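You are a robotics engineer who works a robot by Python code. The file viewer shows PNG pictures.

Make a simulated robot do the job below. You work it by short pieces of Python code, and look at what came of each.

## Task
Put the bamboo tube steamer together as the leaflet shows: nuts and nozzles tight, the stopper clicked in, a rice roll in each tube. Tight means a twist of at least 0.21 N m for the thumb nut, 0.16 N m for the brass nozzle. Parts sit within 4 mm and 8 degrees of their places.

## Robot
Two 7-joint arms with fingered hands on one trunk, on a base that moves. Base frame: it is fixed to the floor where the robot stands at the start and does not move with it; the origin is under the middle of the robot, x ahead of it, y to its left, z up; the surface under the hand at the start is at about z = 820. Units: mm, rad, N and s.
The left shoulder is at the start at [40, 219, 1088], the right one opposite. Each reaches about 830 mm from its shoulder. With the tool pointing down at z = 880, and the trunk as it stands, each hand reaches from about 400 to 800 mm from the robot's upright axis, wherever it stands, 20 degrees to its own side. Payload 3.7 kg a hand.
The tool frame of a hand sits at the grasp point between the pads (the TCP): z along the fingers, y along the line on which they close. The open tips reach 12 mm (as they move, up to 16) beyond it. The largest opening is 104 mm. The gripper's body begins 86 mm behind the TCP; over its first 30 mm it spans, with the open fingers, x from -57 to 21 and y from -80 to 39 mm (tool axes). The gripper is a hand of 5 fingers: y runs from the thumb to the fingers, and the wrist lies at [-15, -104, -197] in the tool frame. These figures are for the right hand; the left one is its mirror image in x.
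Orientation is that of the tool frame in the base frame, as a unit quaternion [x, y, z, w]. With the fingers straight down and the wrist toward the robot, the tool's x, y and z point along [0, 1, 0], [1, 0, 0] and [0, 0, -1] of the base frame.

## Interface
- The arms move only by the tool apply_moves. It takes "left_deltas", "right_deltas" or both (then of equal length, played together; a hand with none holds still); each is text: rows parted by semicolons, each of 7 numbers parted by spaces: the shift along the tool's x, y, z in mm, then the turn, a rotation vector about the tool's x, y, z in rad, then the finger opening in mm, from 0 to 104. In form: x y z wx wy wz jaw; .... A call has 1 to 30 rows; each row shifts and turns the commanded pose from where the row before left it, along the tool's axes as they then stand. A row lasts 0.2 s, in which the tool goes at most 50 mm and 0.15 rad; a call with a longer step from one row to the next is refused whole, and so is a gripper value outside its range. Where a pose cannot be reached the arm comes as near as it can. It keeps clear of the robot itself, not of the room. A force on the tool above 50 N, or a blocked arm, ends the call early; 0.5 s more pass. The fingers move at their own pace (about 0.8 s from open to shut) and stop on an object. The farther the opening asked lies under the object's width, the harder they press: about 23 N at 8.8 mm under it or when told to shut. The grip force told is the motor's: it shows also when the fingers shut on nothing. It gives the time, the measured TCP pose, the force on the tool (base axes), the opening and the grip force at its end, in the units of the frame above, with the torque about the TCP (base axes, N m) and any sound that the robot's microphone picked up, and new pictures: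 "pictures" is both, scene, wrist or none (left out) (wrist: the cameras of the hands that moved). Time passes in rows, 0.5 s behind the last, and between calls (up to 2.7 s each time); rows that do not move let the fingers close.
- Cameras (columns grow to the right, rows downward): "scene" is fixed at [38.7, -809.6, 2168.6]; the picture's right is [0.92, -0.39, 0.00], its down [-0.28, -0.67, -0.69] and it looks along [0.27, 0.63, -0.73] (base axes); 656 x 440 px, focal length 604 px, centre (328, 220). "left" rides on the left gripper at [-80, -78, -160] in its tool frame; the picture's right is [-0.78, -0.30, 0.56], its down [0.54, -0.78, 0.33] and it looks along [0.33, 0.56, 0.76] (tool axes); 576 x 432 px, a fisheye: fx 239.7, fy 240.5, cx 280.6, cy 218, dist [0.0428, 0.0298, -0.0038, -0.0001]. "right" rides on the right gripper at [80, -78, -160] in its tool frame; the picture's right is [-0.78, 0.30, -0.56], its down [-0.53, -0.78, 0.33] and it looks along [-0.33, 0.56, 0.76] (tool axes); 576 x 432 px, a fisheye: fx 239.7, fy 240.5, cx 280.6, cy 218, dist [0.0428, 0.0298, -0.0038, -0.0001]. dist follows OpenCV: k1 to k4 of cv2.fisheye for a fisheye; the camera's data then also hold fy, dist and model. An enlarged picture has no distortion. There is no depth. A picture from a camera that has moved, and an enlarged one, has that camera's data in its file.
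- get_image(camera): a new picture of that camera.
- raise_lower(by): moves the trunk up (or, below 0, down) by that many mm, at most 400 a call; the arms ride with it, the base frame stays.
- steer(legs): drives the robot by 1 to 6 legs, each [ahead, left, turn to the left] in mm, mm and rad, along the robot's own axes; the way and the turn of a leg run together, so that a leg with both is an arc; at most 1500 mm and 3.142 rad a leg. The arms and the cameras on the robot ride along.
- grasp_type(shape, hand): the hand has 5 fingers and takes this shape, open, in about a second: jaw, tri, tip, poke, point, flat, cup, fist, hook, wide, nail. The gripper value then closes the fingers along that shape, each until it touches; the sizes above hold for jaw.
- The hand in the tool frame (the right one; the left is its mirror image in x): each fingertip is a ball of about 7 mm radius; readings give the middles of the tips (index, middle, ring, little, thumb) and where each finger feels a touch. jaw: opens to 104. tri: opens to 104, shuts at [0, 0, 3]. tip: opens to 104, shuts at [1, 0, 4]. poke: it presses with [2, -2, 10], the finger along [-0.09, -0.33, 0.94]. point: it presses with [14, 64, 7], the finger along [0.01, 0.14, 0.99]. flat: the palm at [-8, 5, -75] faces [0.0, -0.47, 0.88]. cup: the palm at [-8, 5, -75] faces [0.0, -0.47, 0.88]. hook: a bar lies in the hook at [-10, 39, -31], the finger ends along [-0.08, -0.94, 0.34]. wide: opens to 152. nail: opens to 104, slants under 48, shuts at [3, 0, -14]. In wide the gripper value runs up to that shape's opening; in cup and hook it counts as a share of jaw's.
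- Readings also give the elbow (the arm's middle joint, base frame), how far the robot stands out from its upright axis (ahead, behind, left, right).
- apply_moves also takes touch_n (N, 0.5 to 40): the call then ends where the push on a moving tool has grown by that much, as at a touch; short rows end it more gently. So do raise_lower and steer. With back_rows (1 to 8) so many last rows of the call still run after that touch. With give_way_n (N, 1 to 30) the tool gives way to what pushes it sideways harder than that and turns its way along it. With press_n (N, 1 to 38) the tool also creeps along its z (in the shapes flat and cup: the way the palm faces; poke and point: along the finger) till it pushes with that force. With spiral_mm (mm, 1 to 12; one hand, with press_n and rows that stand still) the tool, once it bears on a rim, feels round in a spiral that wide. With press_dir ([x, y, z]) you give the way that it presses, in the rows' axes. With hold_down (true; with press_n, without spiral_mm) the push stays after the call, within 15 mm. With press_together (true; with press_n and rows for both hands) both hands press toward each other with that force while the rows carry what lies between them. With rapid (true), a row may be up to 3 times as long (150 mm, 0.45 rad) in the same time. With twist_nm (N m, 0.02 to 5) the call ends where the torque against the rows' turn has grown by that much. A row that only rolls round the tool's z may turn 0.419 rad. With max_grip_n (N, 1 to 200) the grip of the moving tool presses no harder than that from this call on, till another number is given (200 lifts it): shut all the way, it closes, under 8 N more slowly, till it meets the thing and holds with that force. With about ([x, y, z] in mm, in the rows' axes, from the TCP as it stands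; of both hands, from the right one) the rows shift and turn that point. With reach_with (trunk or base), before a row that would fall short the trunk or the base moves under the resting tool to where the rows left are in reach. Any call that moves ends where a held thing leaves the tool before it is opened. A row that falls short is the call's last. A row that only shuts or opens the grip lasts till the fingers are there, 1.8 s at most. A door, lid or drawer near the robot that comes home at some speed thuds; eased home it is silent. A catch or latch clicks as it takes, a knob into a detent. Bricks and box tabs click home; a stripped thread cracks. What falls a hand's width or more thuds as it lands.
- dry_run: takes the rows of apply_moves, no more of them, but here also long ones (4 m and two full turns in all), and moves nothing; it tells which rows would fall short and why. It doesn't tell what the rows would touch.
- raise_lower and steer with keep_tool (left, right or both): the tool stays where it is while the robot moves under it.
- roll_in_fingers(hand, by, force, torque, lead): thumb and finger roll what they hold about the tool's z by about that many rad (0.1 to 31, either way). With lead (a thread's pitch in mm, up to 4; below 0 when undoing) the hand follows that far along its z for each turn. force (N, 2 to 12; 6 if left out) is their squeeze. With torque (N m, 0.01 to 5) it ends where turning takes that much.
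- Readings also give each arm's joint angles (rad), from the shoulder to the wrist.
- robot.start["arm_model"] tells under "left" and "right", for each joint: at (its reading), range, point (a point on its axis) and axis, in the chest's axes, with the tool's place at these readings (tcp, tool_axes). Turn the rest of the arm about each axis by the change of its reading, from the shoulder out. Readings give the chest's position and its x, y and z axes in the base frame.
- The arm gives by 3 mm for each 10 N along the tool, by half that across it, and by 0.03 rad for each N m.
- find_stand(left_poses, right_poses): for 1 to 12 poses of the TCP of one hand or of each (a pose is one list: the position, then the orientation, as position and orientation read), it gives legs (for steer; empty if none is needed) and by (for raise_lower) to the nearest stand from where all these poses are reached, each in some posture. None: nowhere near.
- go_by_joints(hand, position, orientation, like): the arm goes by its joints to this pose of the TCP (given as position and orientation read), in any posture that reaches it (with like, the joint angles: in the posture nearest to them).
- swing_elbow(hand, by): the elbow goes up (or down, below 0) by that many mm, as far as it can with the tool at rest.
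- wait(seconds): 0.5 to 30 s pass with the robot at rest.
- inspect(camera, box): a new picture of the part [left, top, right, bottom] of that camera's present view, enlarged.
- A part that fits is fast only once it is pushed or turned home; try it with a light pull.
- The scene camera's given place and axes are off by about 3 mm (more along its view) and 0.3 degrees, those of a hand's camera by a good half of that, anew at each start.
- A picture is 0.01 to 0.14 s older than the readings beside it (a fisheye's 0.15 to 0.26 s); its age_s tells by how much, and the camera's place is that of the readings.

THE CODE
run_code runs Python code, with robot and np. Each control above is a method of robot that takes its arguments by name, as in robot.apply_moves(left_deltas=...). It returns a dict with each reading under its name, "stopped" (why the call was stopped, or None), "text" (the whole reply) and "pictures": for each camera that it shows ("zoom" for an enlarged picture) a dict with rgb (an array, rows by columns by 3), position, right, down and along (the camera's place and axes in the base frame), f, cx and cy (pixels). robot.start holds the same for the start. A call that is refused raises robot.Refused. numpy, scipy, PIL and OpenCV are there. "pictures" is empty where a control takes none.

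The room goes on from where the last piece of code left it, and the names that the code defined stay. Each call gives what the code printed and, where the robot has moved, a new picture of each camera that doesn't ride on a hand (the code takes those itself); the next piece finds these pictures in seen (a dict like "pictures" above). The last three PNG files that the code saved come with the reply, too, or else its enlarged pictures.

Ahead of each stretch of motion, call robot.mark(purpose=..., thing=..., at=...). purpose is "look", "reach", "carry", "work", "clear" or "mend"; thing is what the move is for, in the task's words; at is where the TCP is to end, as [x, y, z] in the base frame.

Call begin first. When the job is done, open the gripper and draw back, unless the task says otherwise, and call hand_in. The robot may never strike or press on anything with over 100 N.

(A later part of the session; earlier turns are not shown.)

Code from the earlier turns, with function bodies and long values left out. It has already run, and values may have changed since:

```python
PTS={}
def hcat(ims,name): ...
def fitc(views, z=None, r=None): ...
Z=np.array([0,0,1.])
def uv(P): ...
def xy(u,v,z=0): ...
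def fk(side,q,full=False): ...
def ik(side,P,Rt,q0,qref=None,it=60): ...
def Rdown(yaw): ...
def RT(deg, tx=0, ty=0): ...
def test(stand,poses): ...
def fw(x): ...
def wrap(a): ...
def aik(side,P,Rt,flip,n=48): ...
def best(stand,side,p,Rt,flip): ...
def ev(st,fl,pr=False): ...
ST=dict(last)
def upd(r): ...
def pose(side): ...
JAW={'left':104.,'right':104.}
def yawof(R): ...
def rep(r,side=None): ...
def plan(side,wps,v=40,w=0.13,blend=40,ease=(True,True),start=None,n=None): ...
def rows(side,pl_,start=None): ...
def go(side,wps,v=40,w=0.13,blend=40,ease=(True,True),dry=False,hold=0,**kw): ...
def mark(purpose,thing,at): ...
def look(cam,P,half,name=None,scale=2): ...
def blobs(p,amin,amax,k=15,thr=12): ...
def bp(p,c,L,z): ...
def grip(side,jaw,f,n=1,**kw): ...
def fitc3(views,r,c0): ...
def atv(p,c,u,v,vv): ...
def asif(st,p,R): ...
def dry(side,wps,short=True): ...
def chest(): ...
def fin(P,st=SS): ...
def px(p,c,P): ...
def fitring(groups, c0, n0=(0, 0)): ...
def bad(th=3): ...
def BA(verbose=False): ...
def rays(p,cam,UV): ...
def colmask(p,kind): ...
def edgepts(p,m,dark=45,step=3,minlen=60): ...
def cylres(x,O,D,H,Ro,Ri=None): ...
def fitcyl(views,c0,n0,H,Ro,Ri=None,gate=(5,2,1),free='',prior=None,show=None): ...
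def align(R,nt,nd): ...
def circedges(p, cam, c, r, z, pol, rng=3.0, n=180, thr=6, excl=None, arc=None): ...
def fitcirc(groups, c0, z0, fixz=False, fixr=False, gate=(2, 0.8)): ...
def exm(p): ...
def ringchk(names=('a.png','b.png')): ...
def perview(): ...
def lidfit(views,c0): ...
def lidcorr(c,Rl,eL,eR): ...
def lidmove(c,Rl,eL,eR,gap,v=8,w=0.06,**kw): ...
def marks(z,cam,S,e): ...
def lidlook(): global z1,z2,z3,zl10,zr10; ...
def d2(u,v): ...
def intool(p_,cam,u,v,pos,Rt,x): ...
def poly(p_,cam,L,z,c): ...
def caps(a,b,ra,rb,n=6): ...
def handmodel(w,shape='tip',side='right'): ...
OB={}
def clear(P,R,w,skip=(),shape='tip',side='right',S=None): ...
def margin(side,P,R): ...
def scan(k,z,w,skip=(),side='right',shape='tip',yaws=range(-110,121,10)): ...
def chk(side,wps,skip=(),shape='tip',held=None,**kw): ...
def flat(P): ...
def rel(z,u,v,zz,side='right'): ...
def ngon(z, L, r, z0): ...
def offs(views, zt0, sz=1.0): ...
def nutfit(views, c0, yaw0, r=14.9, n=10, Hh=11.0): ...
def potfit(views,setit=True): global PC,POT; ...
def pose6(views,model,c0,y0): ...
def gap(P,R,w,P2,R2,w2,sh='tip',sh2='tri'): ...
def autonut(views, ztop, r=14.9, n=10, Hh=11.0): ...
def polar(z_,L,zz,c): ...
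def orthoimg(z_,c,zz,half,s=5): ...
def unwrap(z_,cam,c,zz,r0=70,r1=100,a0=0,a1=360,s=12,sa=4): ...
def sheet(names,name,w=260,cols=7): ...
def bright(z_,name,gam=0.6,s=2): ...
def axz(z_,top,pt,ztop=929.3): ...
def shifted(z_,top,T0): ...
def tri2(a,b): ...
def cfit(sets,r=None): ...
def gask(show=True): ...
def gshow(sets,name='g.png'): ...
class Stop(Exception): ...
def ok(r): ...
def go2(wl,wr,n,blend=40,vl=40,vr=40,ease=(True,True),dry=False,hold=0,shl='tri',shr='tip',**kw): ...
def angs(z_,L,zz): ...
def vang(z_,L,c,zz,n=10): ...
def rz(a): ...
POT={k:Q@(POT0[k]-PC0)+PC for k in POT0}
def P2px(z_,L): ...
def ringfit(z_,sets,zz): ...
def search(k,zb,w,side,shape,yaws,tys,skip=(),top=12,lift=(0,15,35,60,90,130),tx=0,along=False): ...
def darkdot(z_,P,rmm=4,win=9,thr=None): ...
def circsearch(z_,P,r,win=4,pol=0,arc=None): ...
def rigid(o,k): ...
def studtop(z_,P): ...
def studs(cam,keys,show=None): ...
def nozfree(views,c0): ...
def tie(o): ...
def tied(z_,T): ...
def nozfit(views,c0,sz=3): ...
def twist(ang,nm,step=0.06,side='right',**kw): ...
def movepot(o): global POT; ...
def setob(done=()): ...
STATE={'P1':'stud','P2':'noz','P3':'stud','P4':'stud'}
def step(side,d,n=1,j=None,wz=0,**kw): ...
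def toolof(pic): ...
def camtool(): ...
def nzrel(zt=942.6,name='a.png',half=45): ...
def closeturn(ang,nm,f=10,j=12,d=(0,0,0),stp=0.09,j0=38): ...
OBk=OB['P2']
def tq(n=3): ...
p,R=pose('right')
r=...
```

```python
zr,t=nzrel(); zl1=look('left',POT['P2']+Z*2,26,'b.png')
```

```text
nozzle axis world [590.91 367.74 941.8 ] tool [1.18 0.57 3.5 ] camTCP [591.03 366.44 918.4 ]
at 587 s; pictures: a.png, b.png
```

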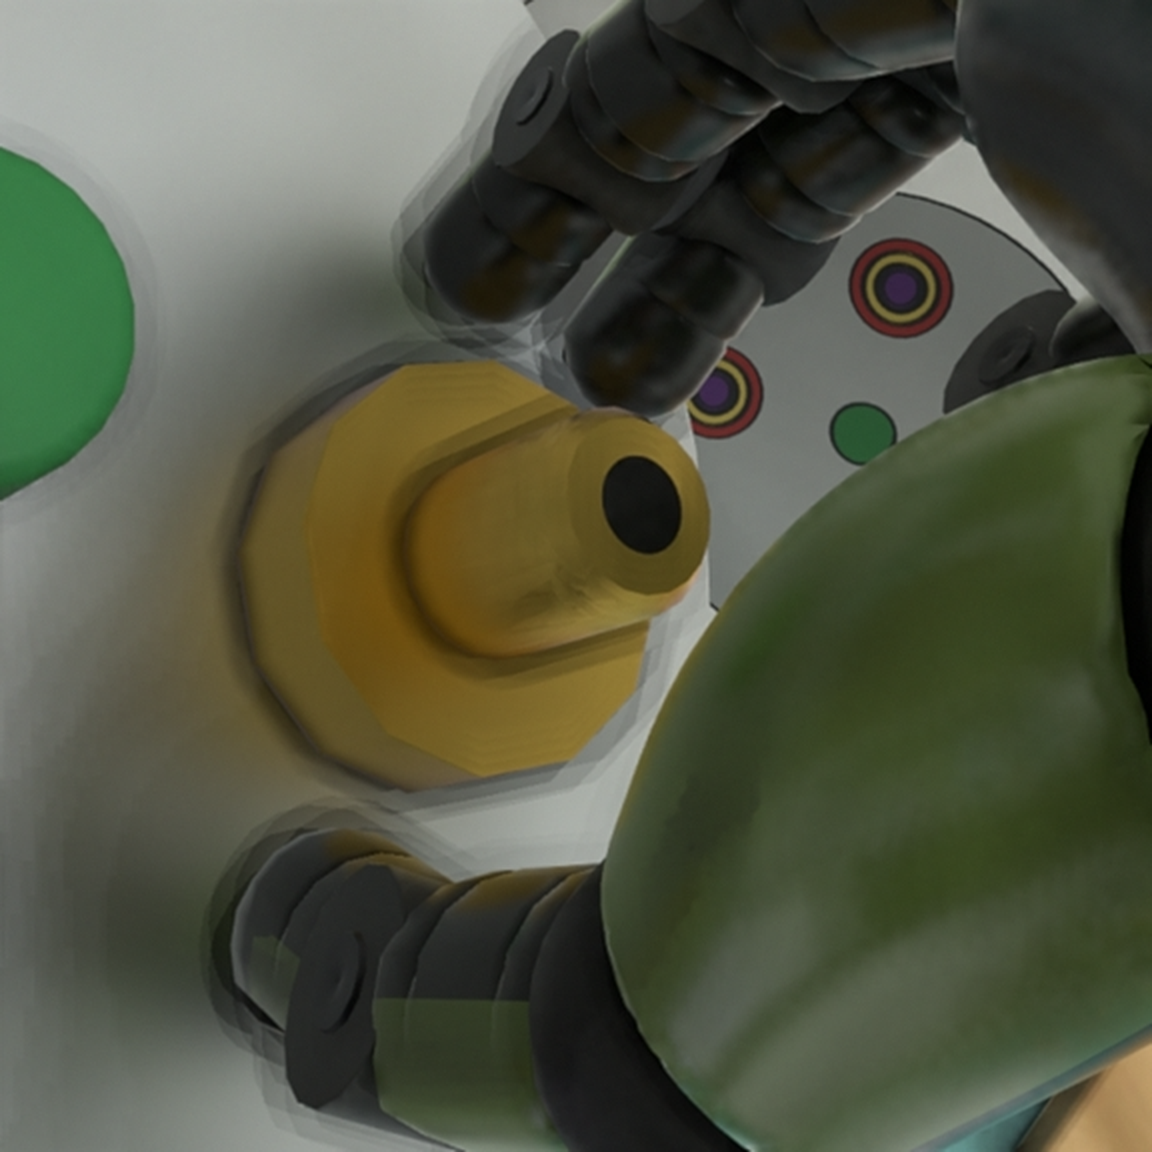

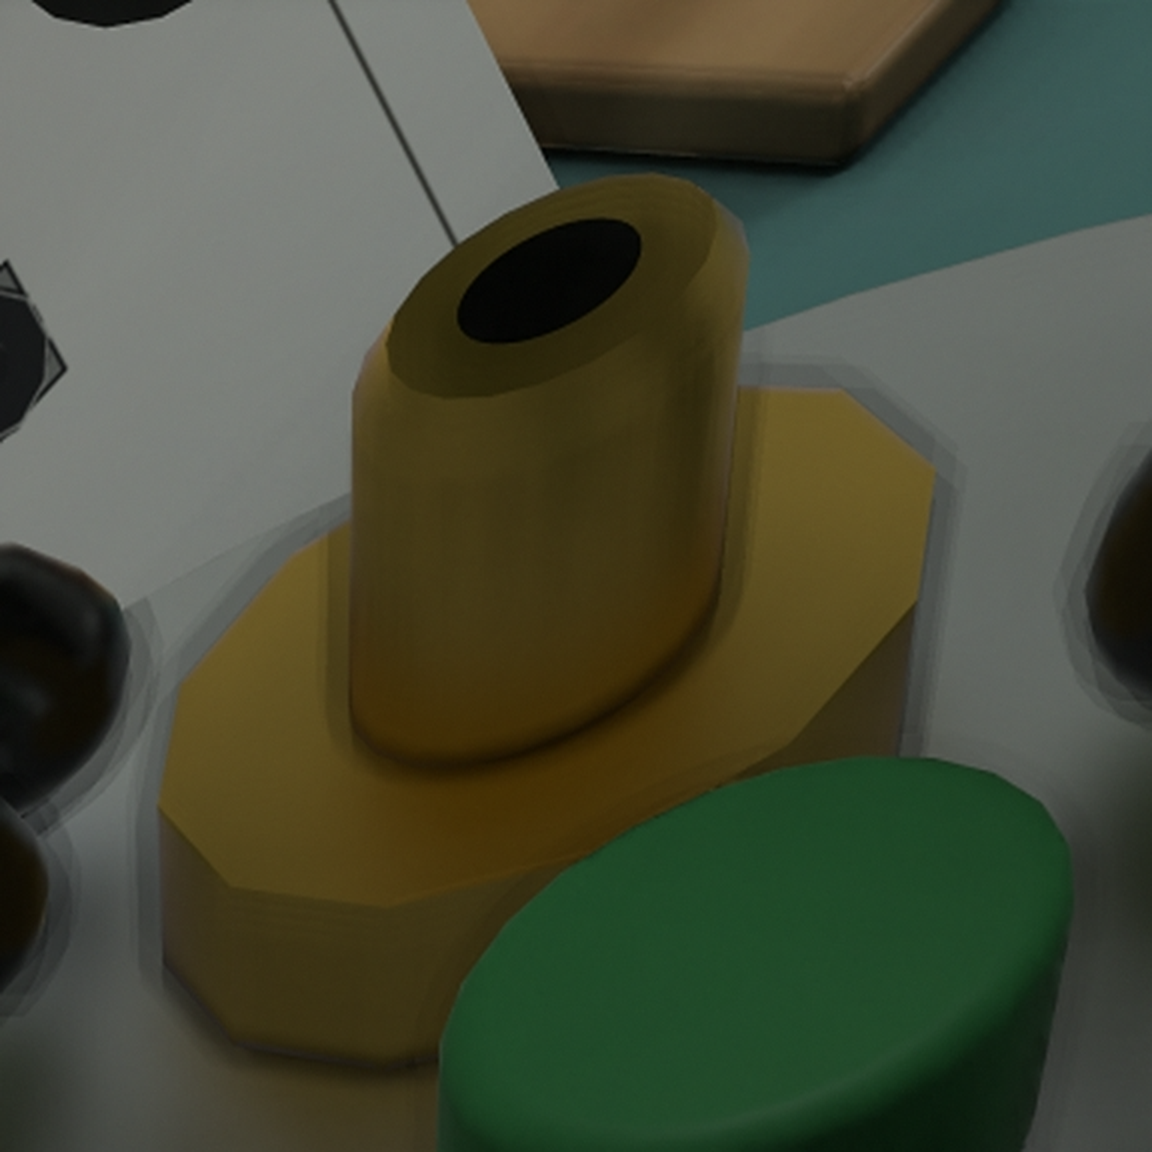

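```python
r=closeturn(0.7,0.24,f=11,d=(0.8,0,-0.3),stp=0.08)
zl2=look('left',POT['P2']+Z*2,26,'b.png'); zr,t=nzrel()
```

```text
t 592.0 stopped: stopped in row 12 (right hand): the torque grew by the amount asked; the commanded pose is now the measured one
  > right joints allow a turn about the tool's z of: [1.047, -3.665]
  > stopped in row 12 (right hand): the torque grew by the amount asked; the commanded pose is now the measured one
  right uvz [590.53 370.28 921.3 ] yaw -5.7 zax [ 0.01 -0.   -1.  ] F [1.03 3.35 1.4 ] T [ 0.01 -0.08  0.18] w 21.3 g 10.9
    q [1.244, -0.091, -1.618, 1.705, 0.637, -1.852, 1.908] elbow [ 559.   82. 1119.]
     right_touch [[7.5, 14.9, 3.7], [-5.1, 19.5, 10.4], None, None, [-4.3, -16.8, 1.9]]
    tips [[9.6, 13.9, 3.3], [-7.8, 21.1, 4.7], [-25.2, -4.0, -66.1], [-36.3, -5.1, -71.1], [-5.2, -18.9, 2.1]] None
   nozzle axis world [591.76 366.54 942.71] tool [-2.81  0.8   3.52] camTCP [591.22 369.44 921.52]
at 592 s; pictures: scene, b.png, a.png
```

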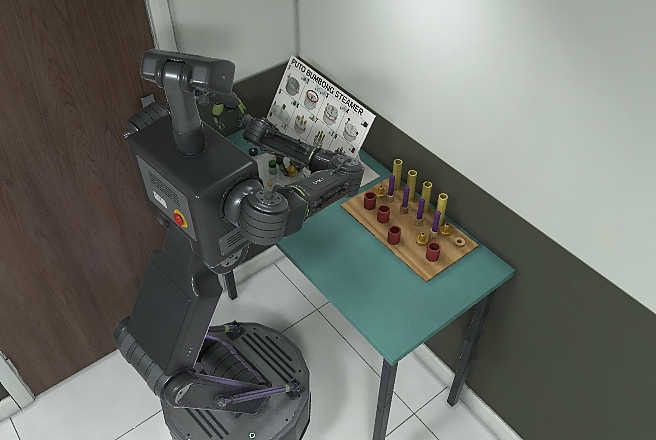

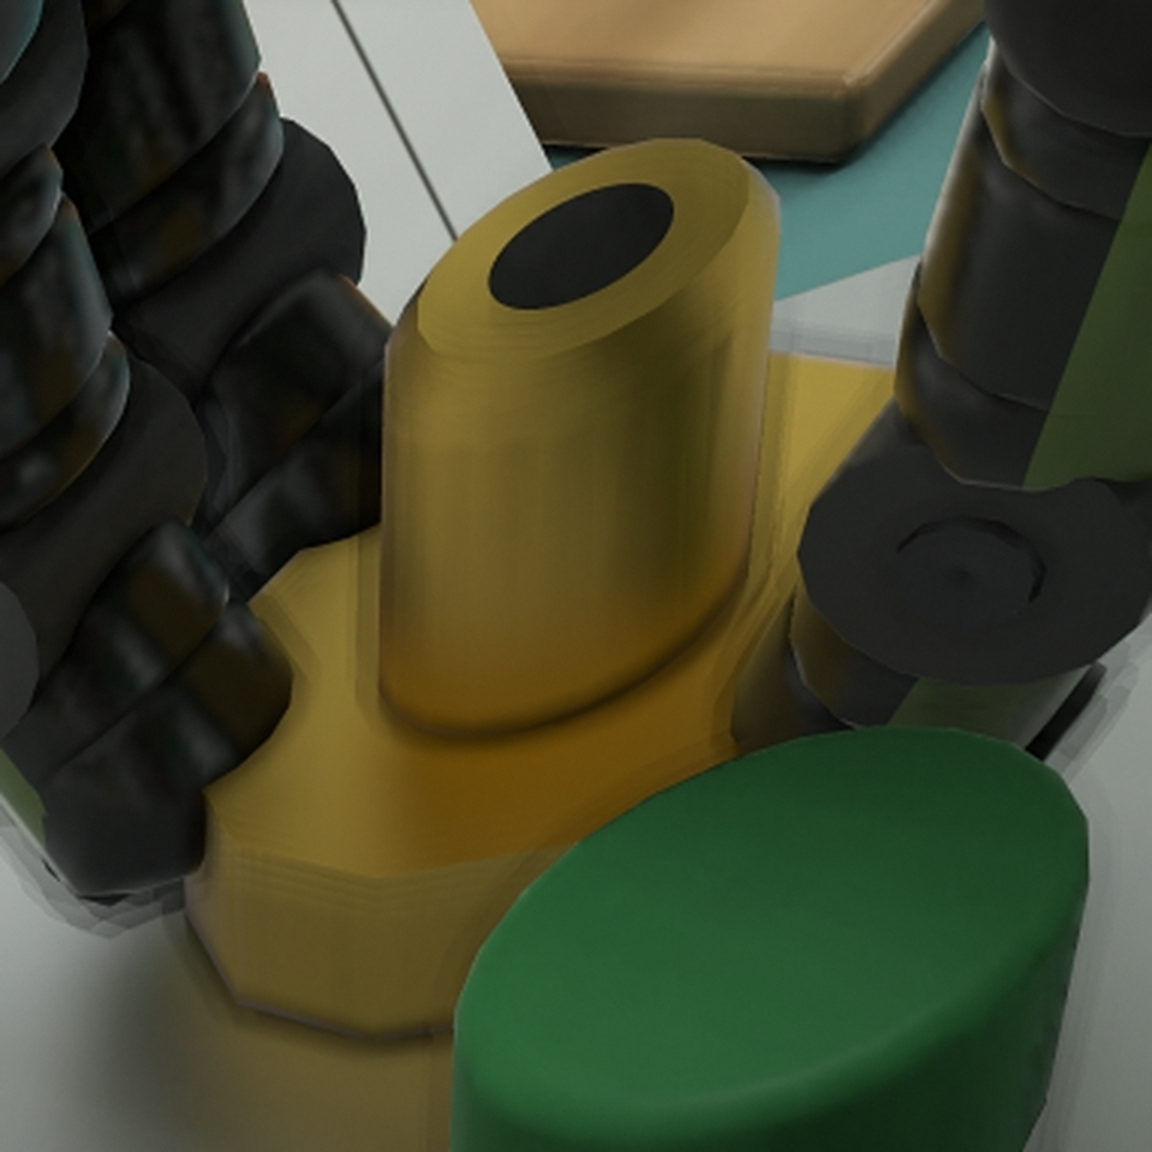

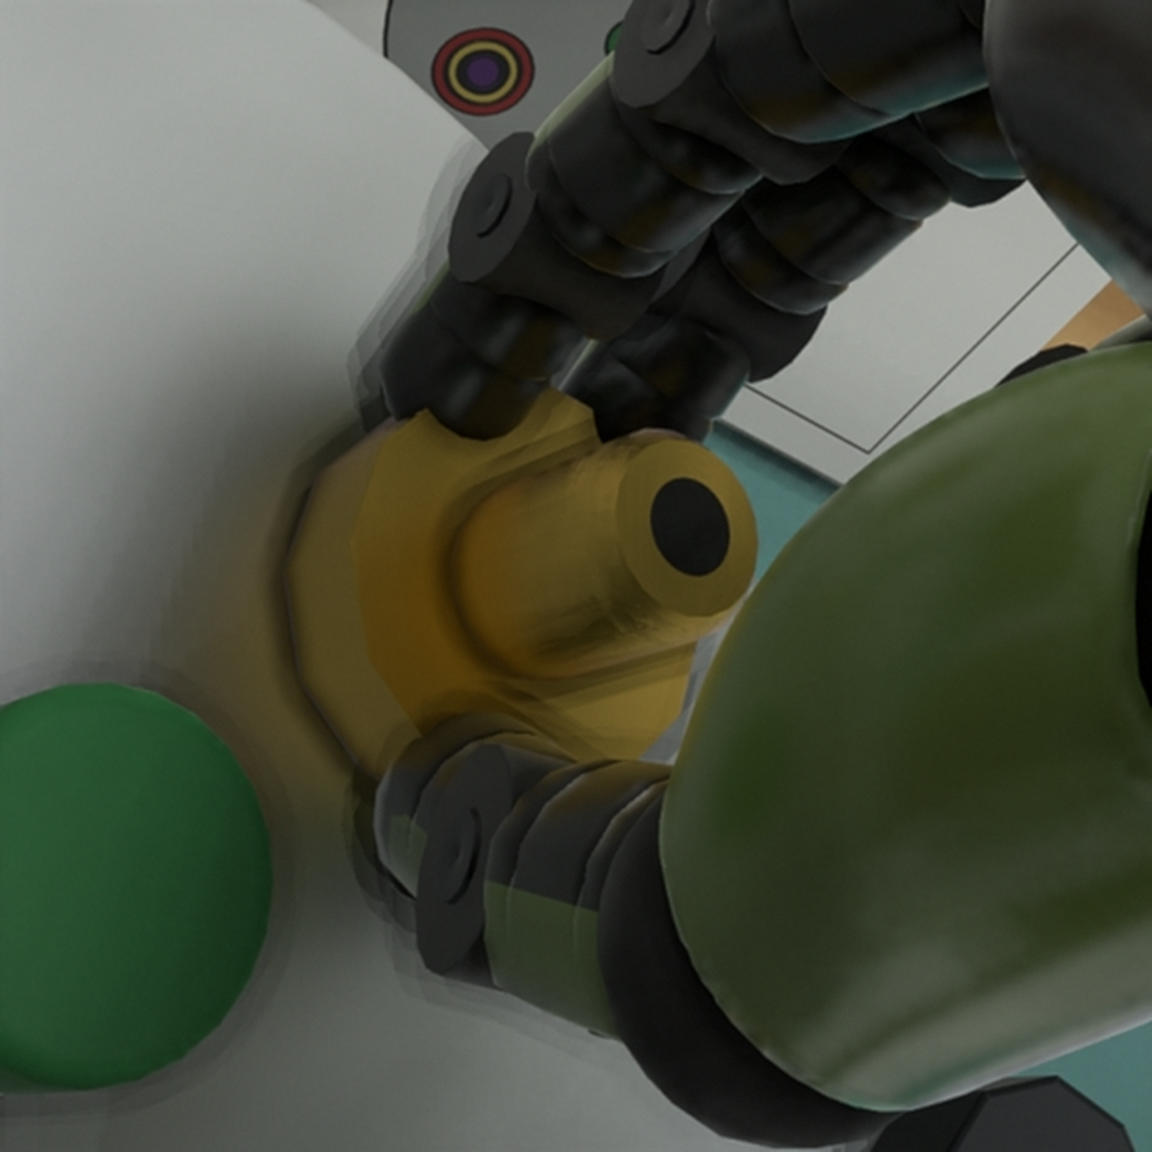

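```python
p,R=pose('right'); N3=PTS['N3']; print(uv(N3))
scan('N3',858.3,28,yaws=range(-110,-39,5))
for k in('P1','P3','P4'):
    STATE[k]='noz'
setob()
for k in('P3','P4','P1'):
    P=np.r_[POT[k][:2],920.0]; OBk=OB[k]; OB[k]=[OBk[1]]; o=[]
    for y in range(60,181,10):
        c=min(clear(P,RT(y),w,('pot',),'tri') for w in(46,)); c2=clear(P,RT(y),28,('pot',k),'tri')
        o.append('%d:%.0f%s/%.0f(%.2f)'%(y,c[0],c[1],c2[0],margin('right',P,RT(y))))
    OB[k]=OBk; print(k,' '.join(o))
STATE.update(P1='stud',P3='stud',P4='stud'); setob()
```

```text
[766.3  -36.   863.77]
N3 right -110:4S4(0.27) -105:4S4(0.26) -100:5S4(0.28) -95:6S4(0.31) -90:8S4(0.34) -85:10S4(0.37) -80:12S4(0.36) -75:13S4(0.35) -70:12R4(0.39) -65:10R4(0.43) -60:7R4(0.45) -55:5R4(0.44) -50:2R4(0.48) -45:-0R4(0.54)
P3 60:-2stop/0(0.44) 70:-1stop/1(0.47) 80:3stop/4(0.51) 90:5stop/5(0.56) 100:5stop/5(0.62) 110:7stop/7(0.64) 120:8stop/8(0.61) 130:8stop/8(0.57) 140:8stop/8(0.52) 150:9stop/9(0.47) 160:12stop/12(0.41) 170:14P3/17(0.35) 180:14P3/21(0.29)
P4 60:9stop/9(0.35) 70:12stop/12(0.38) 80:14P4/17(0.40) 90:14P4/21(0.41) 100:14stop/15(0.40) 110:8stop/10(0.38) 120:3stop/6(0.35) 130:-1stop/4(0.31) 140:-2stop/3(0.25) 150:0stop/5(0.19) 160:5stop/8(0.12) 170:10stop/12(0.05) 180:14P4/17(-0.04)
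P1 60:1stop/5(0.39) 70:5stop/8(0.40) 80:10stop/12(0.41) 90:14P1/17(0.40) 100:14P1/23(0.38) 110:14P1/23(0.35) 120:14P1/24(0.30) 130:14P1/23(0.23) 140:14P1/23(0.16) 150:14P1/23(0.06) 160:14P1/23(-0.09) 170:14P1/17(-1.00) 180:11stop/11(-1.00)
at 592 s; pictures: none, as the robot has not moved
```

```python
p,R=pose('right')
mark('clear','brass nozzle',p+Z*55)
r=ok(step('right',[-2,0,0],1,j=46,max_grip_n=8))
p,R=pose('right')
r=ok(go('right',[(p+Z*25,R,48),(xy(600,345,978),RT(-6),70)],v=22,blend=15))
r=robot.grasp_type(shape='tip',hand='right'); JAW['right']=104; rep(r,'right')
hov=np.r_[N3[:2],898]
wps=[(xy(640,200,985),RT(-25),50),(np.r_[N3[:2],968],RT(-73),28),(hov,RT(-73),28)]
chk('right',wps,('N3',),blend=25)
go('right',wps,v=[45,45,22],blend=25,dry=True)
```

```text
t 593.3 stopped: None
  > right joints allow a turn about the tool's z of: [1.047, -3.665]
  right uvz [589.77 369.76 921.5 ] yaw -6.1 zax [ 0.   -0.01 -1.  ] F [ 0.77 -0.21  0.7 ] T [0.02 0.01 0.03] w 46.3 g 0.0
    q [1.243, -0.093, -1.616, 1.702, 0.639, -1.857, 1.909] elbow [ 559.   82. 1119.]
t 595.4 stopped: None
  > right joints allow a turn about the tool's z of: [1.396, -4.363]
  right uvz [599.5  344.47 975.9 ] yaw -5.9 zax [ 0.01  0.   -1.  ] F [0.06 0.61 0.5 ] T [0.03 0.   0.01] w 67.9 g 0.1
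    q [1.442, -0.01, -1.609, 1.826, 0.838, -1.85, 1.967] elbow [ 582.   57. 1180.]
t 596.3 stopped: None
  right uvz [599.69 344.41 975.9 ] yaw -5.9 zax [ 0.01  0.   -1.  ] F [-0.66 -0.13 -0.6 ] T [ 0.01 -0.    0.  ] w 92.0 g 0.0
    q [1.442, -0.01, -1.609, 1.827, 0.838, -1.85, 1.967] elbow [ 580.   55. 1176.]
clearance (np.float64(22.216254499626707), 'R4', array([766., -36., 920.]))
15 rows; every row is in reach
right fingertips at the last pose, as now bent (base frame): [[778.0, 118.0, 895.0], [737.0, 165.0, 945.0], [722.0, 159.0, 954.0], [712.0, 154.0, 960.0], [715.0, 217.0, 896.0]]
at 597 s; pictures: scene
```

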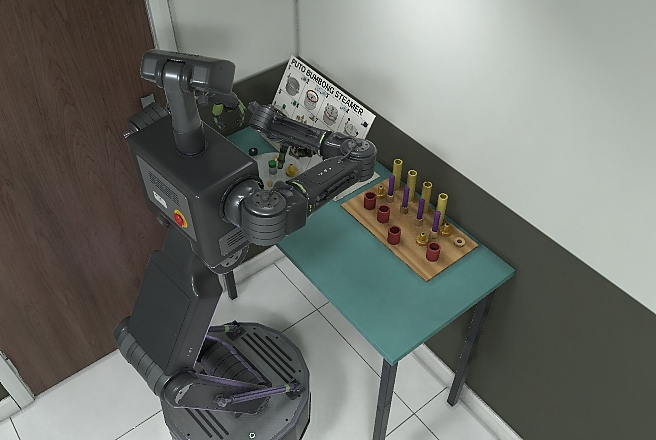

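```python
mark('reach','brass nozzle',np.r_[N3[:2],858.3])
r=ok(go('right',wps,v=[45,45,22],blend=25,hold=1))
```

```text
t 600.8 stopped: None
  > right joints allow a turn about the tool's z of: [1.396, -1.745]
  right uvz [763.63 -36.5  898.1 ] yaw -72.9 zax [-0.  0. -1.] F [-0.22 -0.04  0.3 ] T [-0.04 -0.01  0.02] w 27.1 g 0.0
    q [1.517, 0.684, -1.888, 1.529, 1.052, -1.642, 2.309] elbow [ 545. -155. 1195.]
at 601 s; pictures: scene
```

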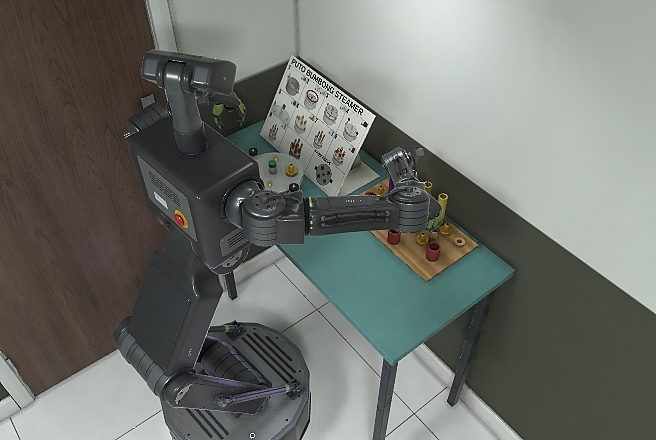

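```python
zr,t=nzrel(zt=863.8,half=50)
ol=studs('left',('P1','P3','P4')); movepot(ol); setob()
zl3=look('left',POT['P2']+Z*2,26,'b.png')
```

```text
nozzle axis world [768.76 -36.13 864.32] tool [ 3.09 -0.56  3.49] camTCP [765.99 -37.58 899.14]
   left P1 [589.46 449.14 918.62] d [ 2.06 -0.26  0.  ] r 4.74 e 0.04
   left P3 [509.36 364.36 918.6 ] d [0.44 0.66 0.  ] r 4.80 e 0.04
   left P4 [506.91 446.75 918.6 ] d [1.43 0.66 0.  ] r 4.81 e 0.03
pot turned -0.78 {'P1': array([589.1, 449. , 918.6]), 'P2': array([591.5, 366.6, 918.6]), 'P3': array([509.5, 364.4, 918.6]), 'P4': array([507.2, 446.8, 918.6]), 'NK': array([549.2, 407.2, 934.4]), 'sL': array([546.2, 514.9, 929.3]), 'sR': array([552.6, 303.3, 929.2])}
at 601 s; pictures: a.png, b.png
```

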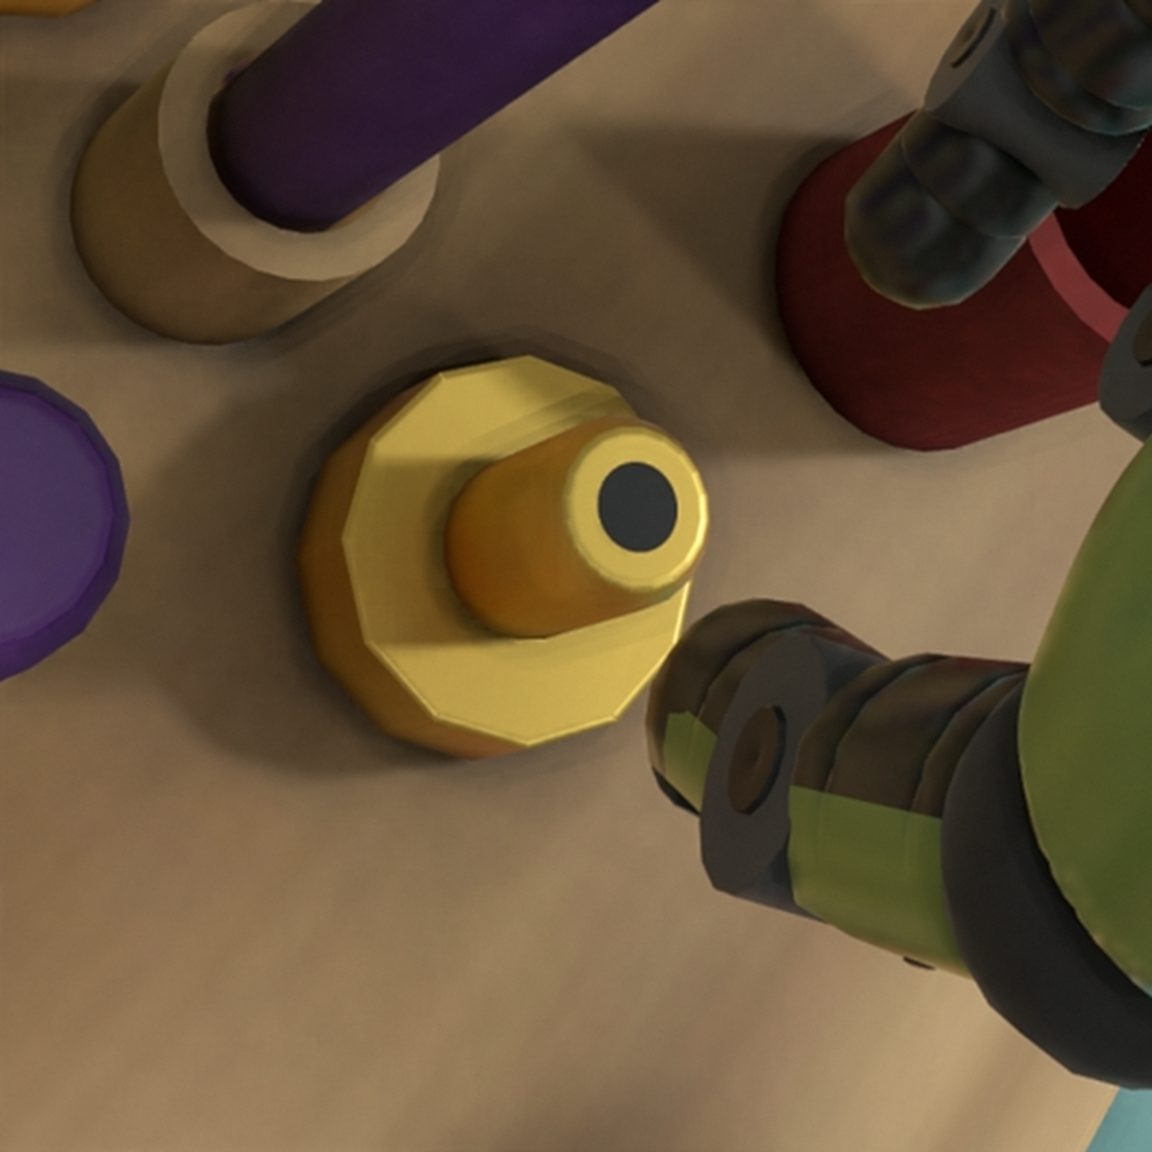

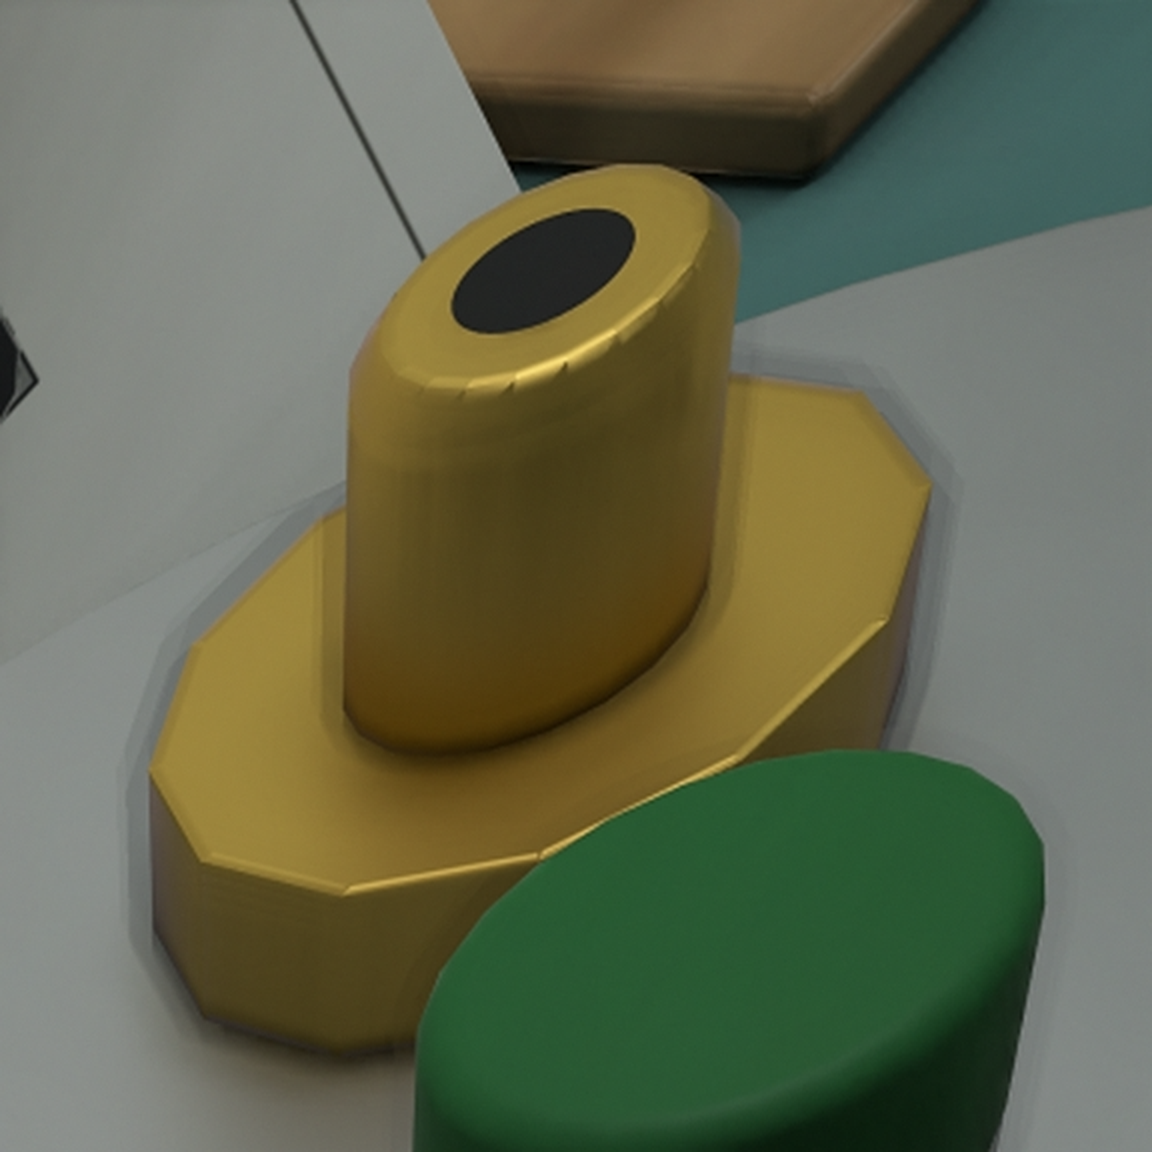

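```python
p,R=pose('right'); tgt=p+R@np.array([2.8,-0.5,0]); tgt[2]=p[2]-41
r=ok(go('right',[(np.r_[tgt[:2],p[2]-14],R,28),(tgt,R,28)],v=12,blend=8,hold=1))
```

```text
t 602.4 stopped: None
  > right joints allow a turn about the tool's z of: [1.396, -1.745]
  right uvz [766.75 -35.7  857.5 ] yaw -73.1 zax [-0.  0. -1.] F [ 0.19  0.67 -0.2 ] T [ 0.01 -0.    0.01] w 27.1 g 0.0
    q [1.433, 0.648, -1.895, 1.452, 1.005, -1.578, 2.325] elbow [ 547. -146. 1176.]
at 602 s; pictures: scene
```

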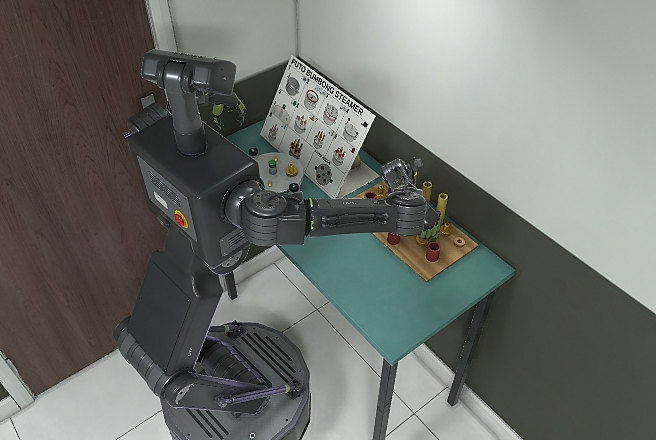

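```python
zr,t=nzrel(zt=863.8,half=40)
```

```text
nozzle axis world [768.18 -35.39 863.51] tool [ 1.57 -1.24  3.5 ] camTCP [767.05 -37.05 856.93]
at 602 s; pictures: a.png
```

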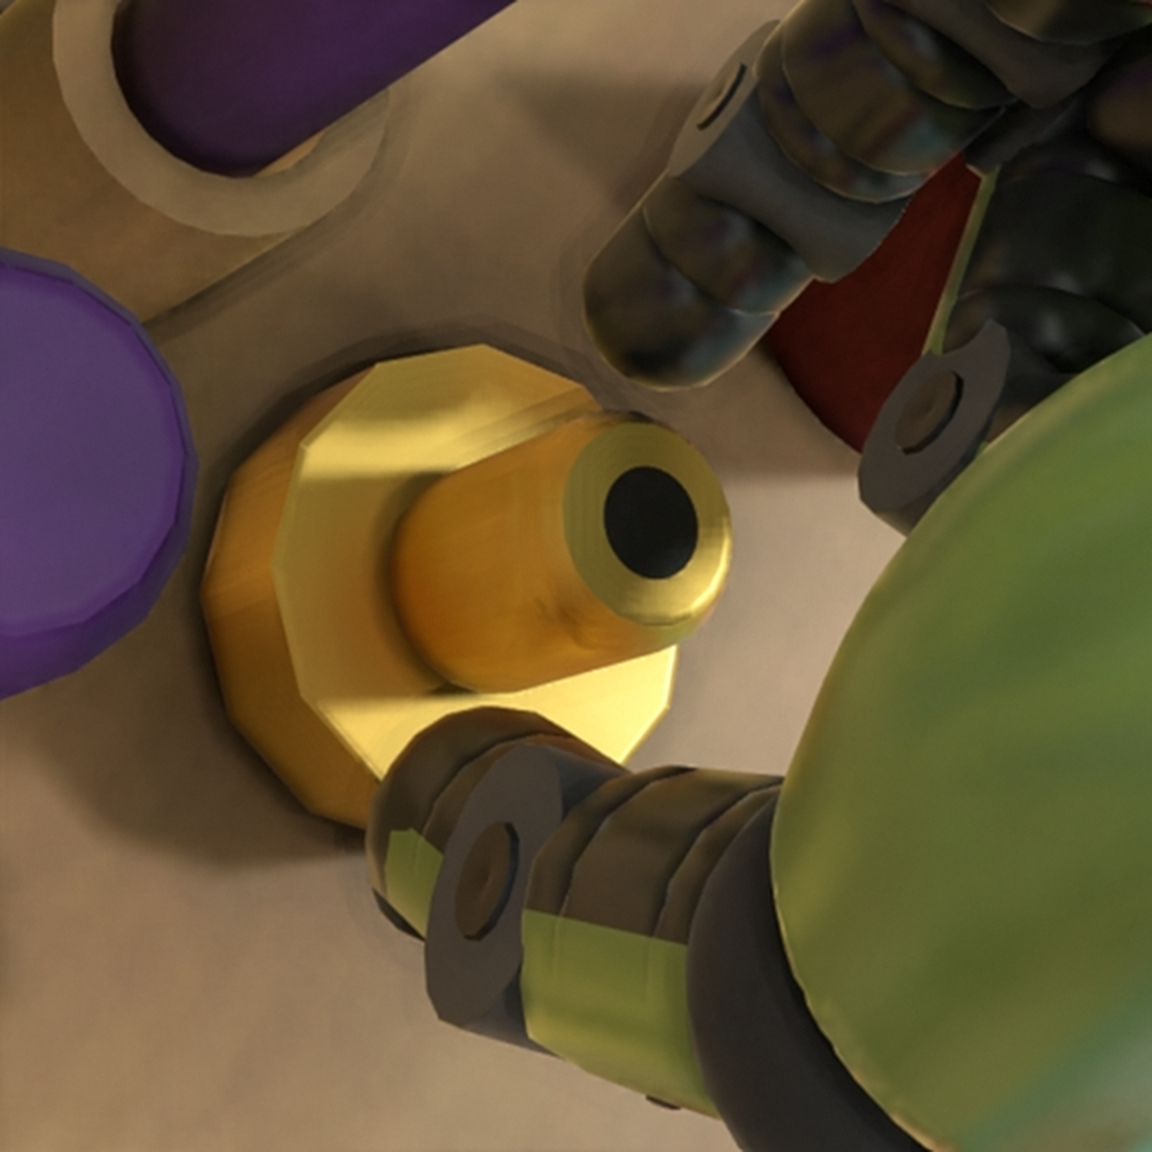

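```python
r=ok(step('right',[1.2,-1.0,0],1,j=23,max_grip_n=8))
r=grip('right',8,8,n=1)
for k in('P1','P3','P4'): STATE[k]='noz'
setob()
for ty in (0,13,-25):
  for k in('P1','P3','P4'):
    o=[]
    for y in range(0,151,10):
        R_=RT(y,0,ty); P=np.r_[POT[k][:2],938.6]-R_@np.array([0.3,0,3.5])
        c=clear(P,R_,26,('pot',k),'tip'); o.append('%d:%.0f(%.2f)'%(y,c[0],margin('right',P,R_)))
    print(ty,k,' '.join(o))
STATE.update(P1='stud',P3='stud',P4='stud'); setob()
```

```text
t 603.0 stopped: None
  > right joints allow a turn about the tool's z of: [1.396, -1.745]
  right uvz [767.42 -35.15 857.  ] yaw -73.0 zax [-0.  0. -1.] F [1.34 0.36 0.3 ] T [-0.02  0.01 -0.04] w 24.7 g 0.0
    q [1.431, 0.642, -1.894, 1.447, 1.007, -1.578, 2.321] elbow [ 549. -145. 1176.]
t 604.1 stopped: None
  > right joints allow a turn about the tool's z of: [1.396, -1.745]
  right uvz [767.27 -35.32 856.7 ] yaw -73.1 zax [-0.  0. -1.] F [0.88 0.17 0.1 ] T [ 0.    0.   -0.02] w 13.8 g 4.6
    q [1.431, 0.644, -1.895, 1.447, 1.005, -1.578, 2.323] elbow [ 549. -145. 1176.]
     right_mean force [0.18, 0.03, 0.27]
     right_touch [[-0.6, 8.7, 4.1], None, None, None, [-1.2, -7.9, 2.4]]
    tips [[0.9, 13.5, 4.2], [-8.5, -4.0, -51.3], [-24.3, -6.6, -60.0], [-35.6, -8.6, -65.7], [0.1, -14.1, 3.0]]
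0 P1 0:23(0.09) 10:19(0.15) 20:15(0.21) 30:12(0.26) 40:10(0.31) 50:10(0.35) 60:12(0.38) 70:14(0.40) 80:18(0.41) 90:22(0.40) 100:27(0.38) 110:31(0.34) 120:34(0.30) 130:34(0.23) 140:36(0.15) 150:35(0.06)
0 P3 0:22(0.20) 10:17(0.26) 20:13(0.33) 30:11(0.41) 40:9(0.42) 50:9(0.42) 60:11(0.43) 70:14(0.45) 80:18(0.49) 90:23(0.55) 100:25(0.61) 110:26(0.63) 120:28(0.60) 130:29(0.56) 140:29(0.51) 150:30(0.46)
0 P4 0:23(0.02) 10:25(0.07) 20:26(0.13) 30:28(0.19) 40:29(0.24) 50:29(0.29) 60:30(0.33) 70:31(0.37) 80:27(0.39) 90:23(0.40) 100:19(0.39) 110:15(0.37) 120:12(0.34) 130:10(0.30) 140:10(0.25) 150:12(0.18)
13 P1 0:19(0.23) 10:15(0.29) 20:12(0.35) 30:10(0.39) 40:10(0.43) 50:11(0.45) 60:13(0.45) 70:17(0.44) 80:21(0.42) 90:25(0.37) 100:29(0.31) 110:33(0.24) 120:34(0.14) 130:34(0.01) 140:35(-1.00) 150:35(-1.00)
13 P3 0:25(0.30) 10:20(0.39) 20:16(0.37) 30:12(0.37) 40:10(0.38) 50:9(0.42) 60:10(0.47) 70:12(0.53) 80:15(0.60) 90:17(0.67) 100:16(0.63) 110:17(0.58) 120:18(0.53) 130:18(0.46) 140:18(0.39) 150:19(0.32)
13 P4 0:17(0.15) 10:16(0.21) 20:17(0.27) 30:18(0.33) 40:18(0.38) 50:18(0.41) 60:19(0.44) 70:21(0.44) 80:23(0.43) 90:19(0.41) 100:15(0.37) 110:12(0.32) 120:10(0.26) 130:10(0.18) 140:11(0.10) 150:13(0.00)
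-25 P1 0:27(-0.23) 10:23(-0.15) 20:19(-0.08) 30:16(-0.00) 40:12(0.07) 50:10(0.14) 60:8(0.21) 70:9(0.27) 80:11(0.33) 90:14(0.39) 100:18(0.43) 110:22(0.46) 120:27(0.47) 130:33(0.47) 140:33(0.45) 150:27(0.41)
-25 P3 0:13(-0.03) 10:9(-0.00) 20:7(0.04) 30:7(0.11) 40:8(0.16) 50:10(0.24) 60:14(0.33) 70:18(0.39) 80:23(0.36) 90:27(0.35) 100:31(0.36) 110:34(0.39) 120:32(0.43) 130:31(0.49) 140:31(0.57) 150:31(0.65)
-25 P4 0:27(-0.26) 10:30(-0.20) 20:34(-0.14) 30:33(-0.07) 40:31(-0.01) 50:32(0.06) 60:33(0.12) 70:34(0.19) 80:30(0.26) 90:27(0.32) 100:24(0.37) 110:20(0.42) 120:16(0.45) 130:12(0.46) 140:10(0.46) 150:8(0.44)
at 604 s; pictures: scene
```

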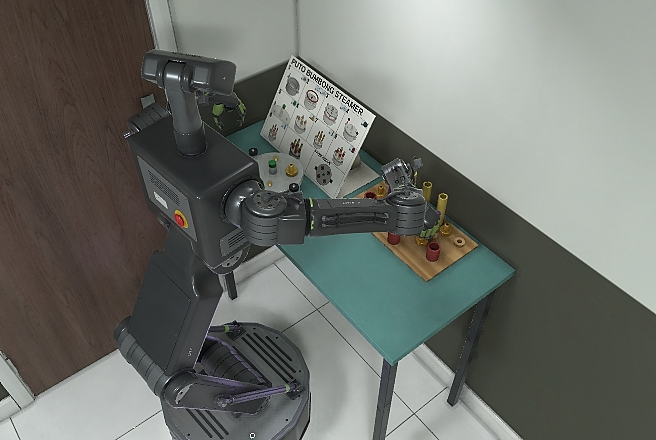

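```python
OB.pop('N3',None)
r=grip('right',8,8,n=2)
p,R=pose('right'); P1=POT['P1']; hov=np.r_[P1[:2],957]
wps=[(p+Z*60,R,8),(np.r_[p[:2],975],RT(-70),8),(xy(650,200,1000),RT(5),8),(np.r_[P1[:2],990],RT(85),8),(hov,RT(85),8)]
chk('right',wps[1:],(),held=(16,30,18.5),blend=25)
print(gap(hov,RT(85),16,*pose('left'),40))
pl_=plan('right',wps,v=[20,35,45,45,14],w=0.14,blend=25); print(len(pl_))
go('right',wps,v=[20,35,45,45,14],w=0.14,blend=25,dry=True)
```

```text
t 604.8 stopped: None
  > right joints allow a turn about the tool's z of: [1.396, -1.745]
  right uvz [767.37 -35.35 856.9 ] yaw -73.1 zax [-0.  0. -1.] F [-0.04  0.22 -0.2 ] T [-0.01 -0.03 -0.01] w 12.5 g 5.2
    q [1.431, 0.642, -1.895, 1.447, 1.007, -1.578, 2.323] elbow [ 549. -145. 1176.]
     right_mean force [0.05, -0.22, 0.14]
     right_touch [[0.1, 8.9, 4.9], None, None, None, [-1.4, -8.1, 2.3]]
    tips [[0.9, 13.5, 4.2], [-8.0, -3.0, -56.9], [-25.4, -6.3, -63.8], [-35.4, -5.9, -69.1], [0.1, -14.1, 3.0]]
clearance (np.float64(0.6000000000000227), 'P1', array([589., 449., 957.]))
97.22128525716691
28
28 rows; every row is in reach
right fingertips at the last pose, as now bent (base frame): [[446.0, 604.0, 953.0], [458.0, 589.0, 1014.0], [475.0, 589.0, 1021.0], [486.0, 591.0, 1026.0], [452.0, 576.0, 954.0]]
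at 605 s; pictures: scene
```

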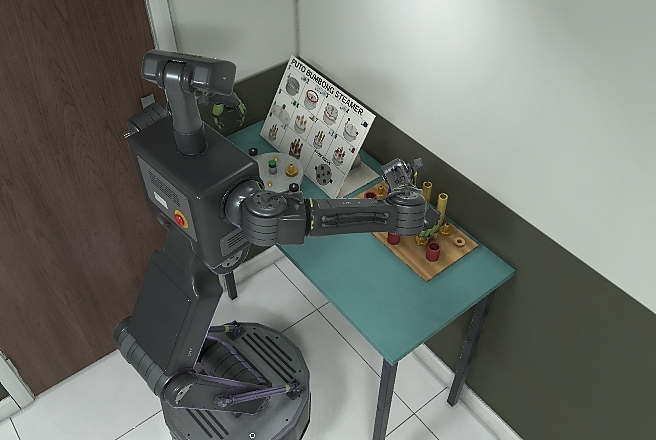

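```python
mark('carry','brass nozzle',np.r_[P1[:2],945])
JAW['right']=4
r=ok(go('right',[(p+Z*30,R,4)],v=10,ease=(True,False),max_grip_n=8))
print(r['right_fingertips'])
zr,t=nzrel(zt=pose('right')[0][2]+6.5,half=40)
```

```text
t 606.1 stopped: None
  > right joints allow a turn about the tool's z of: [1.571, -1.745]
  right uvz [767.69 -33.78 887.6 ] yaw -73.0 zax [-0.01  0.   -1.  ] F [ 0.33  0.43 -1.6 ] T [-0.01 -0.01 -0.02] w 12.4 g 8.0
    q [1.499, 0.667, -1.894, 1.499, 1.045, -1.623, 2.311] elbow [ 547. -155. 1192.]
     right_touch [[-1.0, 8.6, 4.5], None, None, None, [-1.8, -7.9, 3.3]]
[[0.3, 13.5, 4.3], [-7.1, -1.7, -58.2], [-25.4, -4.2, -64.7], [-37.1, -5.8, -70.4], [-0.1, -13.4, 3.7]]
   nozzle axis world [767.1  -35.87 894.44] tool [-1.57  0.41  3.5 ] camTCP [768.49 -35.03 888.28]
at 606 s; pictures: scene, a.png
```

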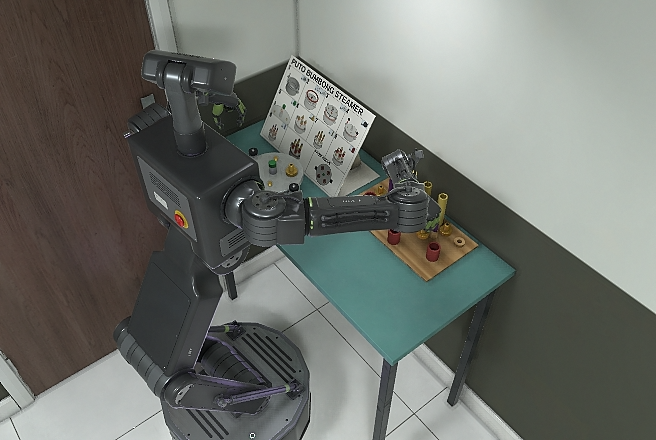

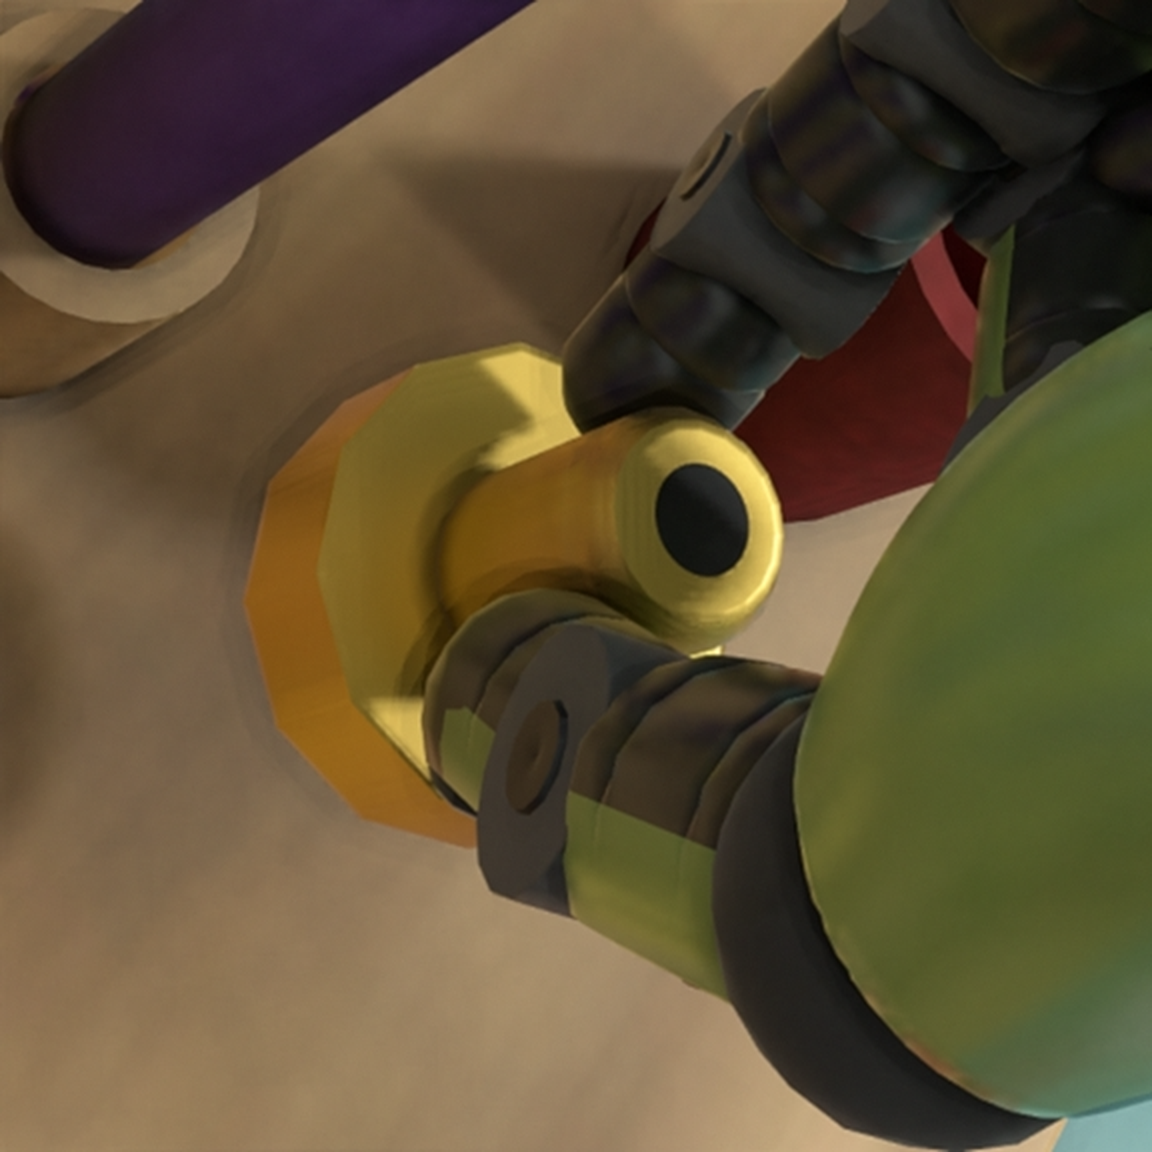

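```python
zr,t=nzrel(zt=pose('right')[0][2]+6.5,half=40)
r=robot.wait(seconds=1.0); rep(r,'right')
zr,t=nzrel(zt=pose('right')[0][2]+6.5,half=40)
```

```text
nozzle axis world [767.1  -35.88 894.44] tool [-1.56  0.42  3.5 ] camTCP [768.49 -35.03 888.28]
t 607.1 stopped: None
  right uvz [767.76 -33.9  887.3 ] yaw -73.0 zax [-0.  0. -1.] F [ 0.26  0.55 -1.2 ] T [ 0.01  0.02 -0.06] w 12.3 g 8.0
    q [1.497, 0.667, -1.894, 1.499, 1.045, -1.623, 2.311] elbow [ 547. -155. 1192.]
     right_mean force [0.11, 0.14, -1.5]
     right_touch [[-0.7, 9.1, 4.4], None, None, None, [-0.6, -8.7, 2.6]]
   nozzle axis world [767.21 -36.18 894.13] tool [-1.61  0.57  3.5 ] camTCP [768.6  -35.17 887.96]
at 607 s; pictures: scene, a.png
```

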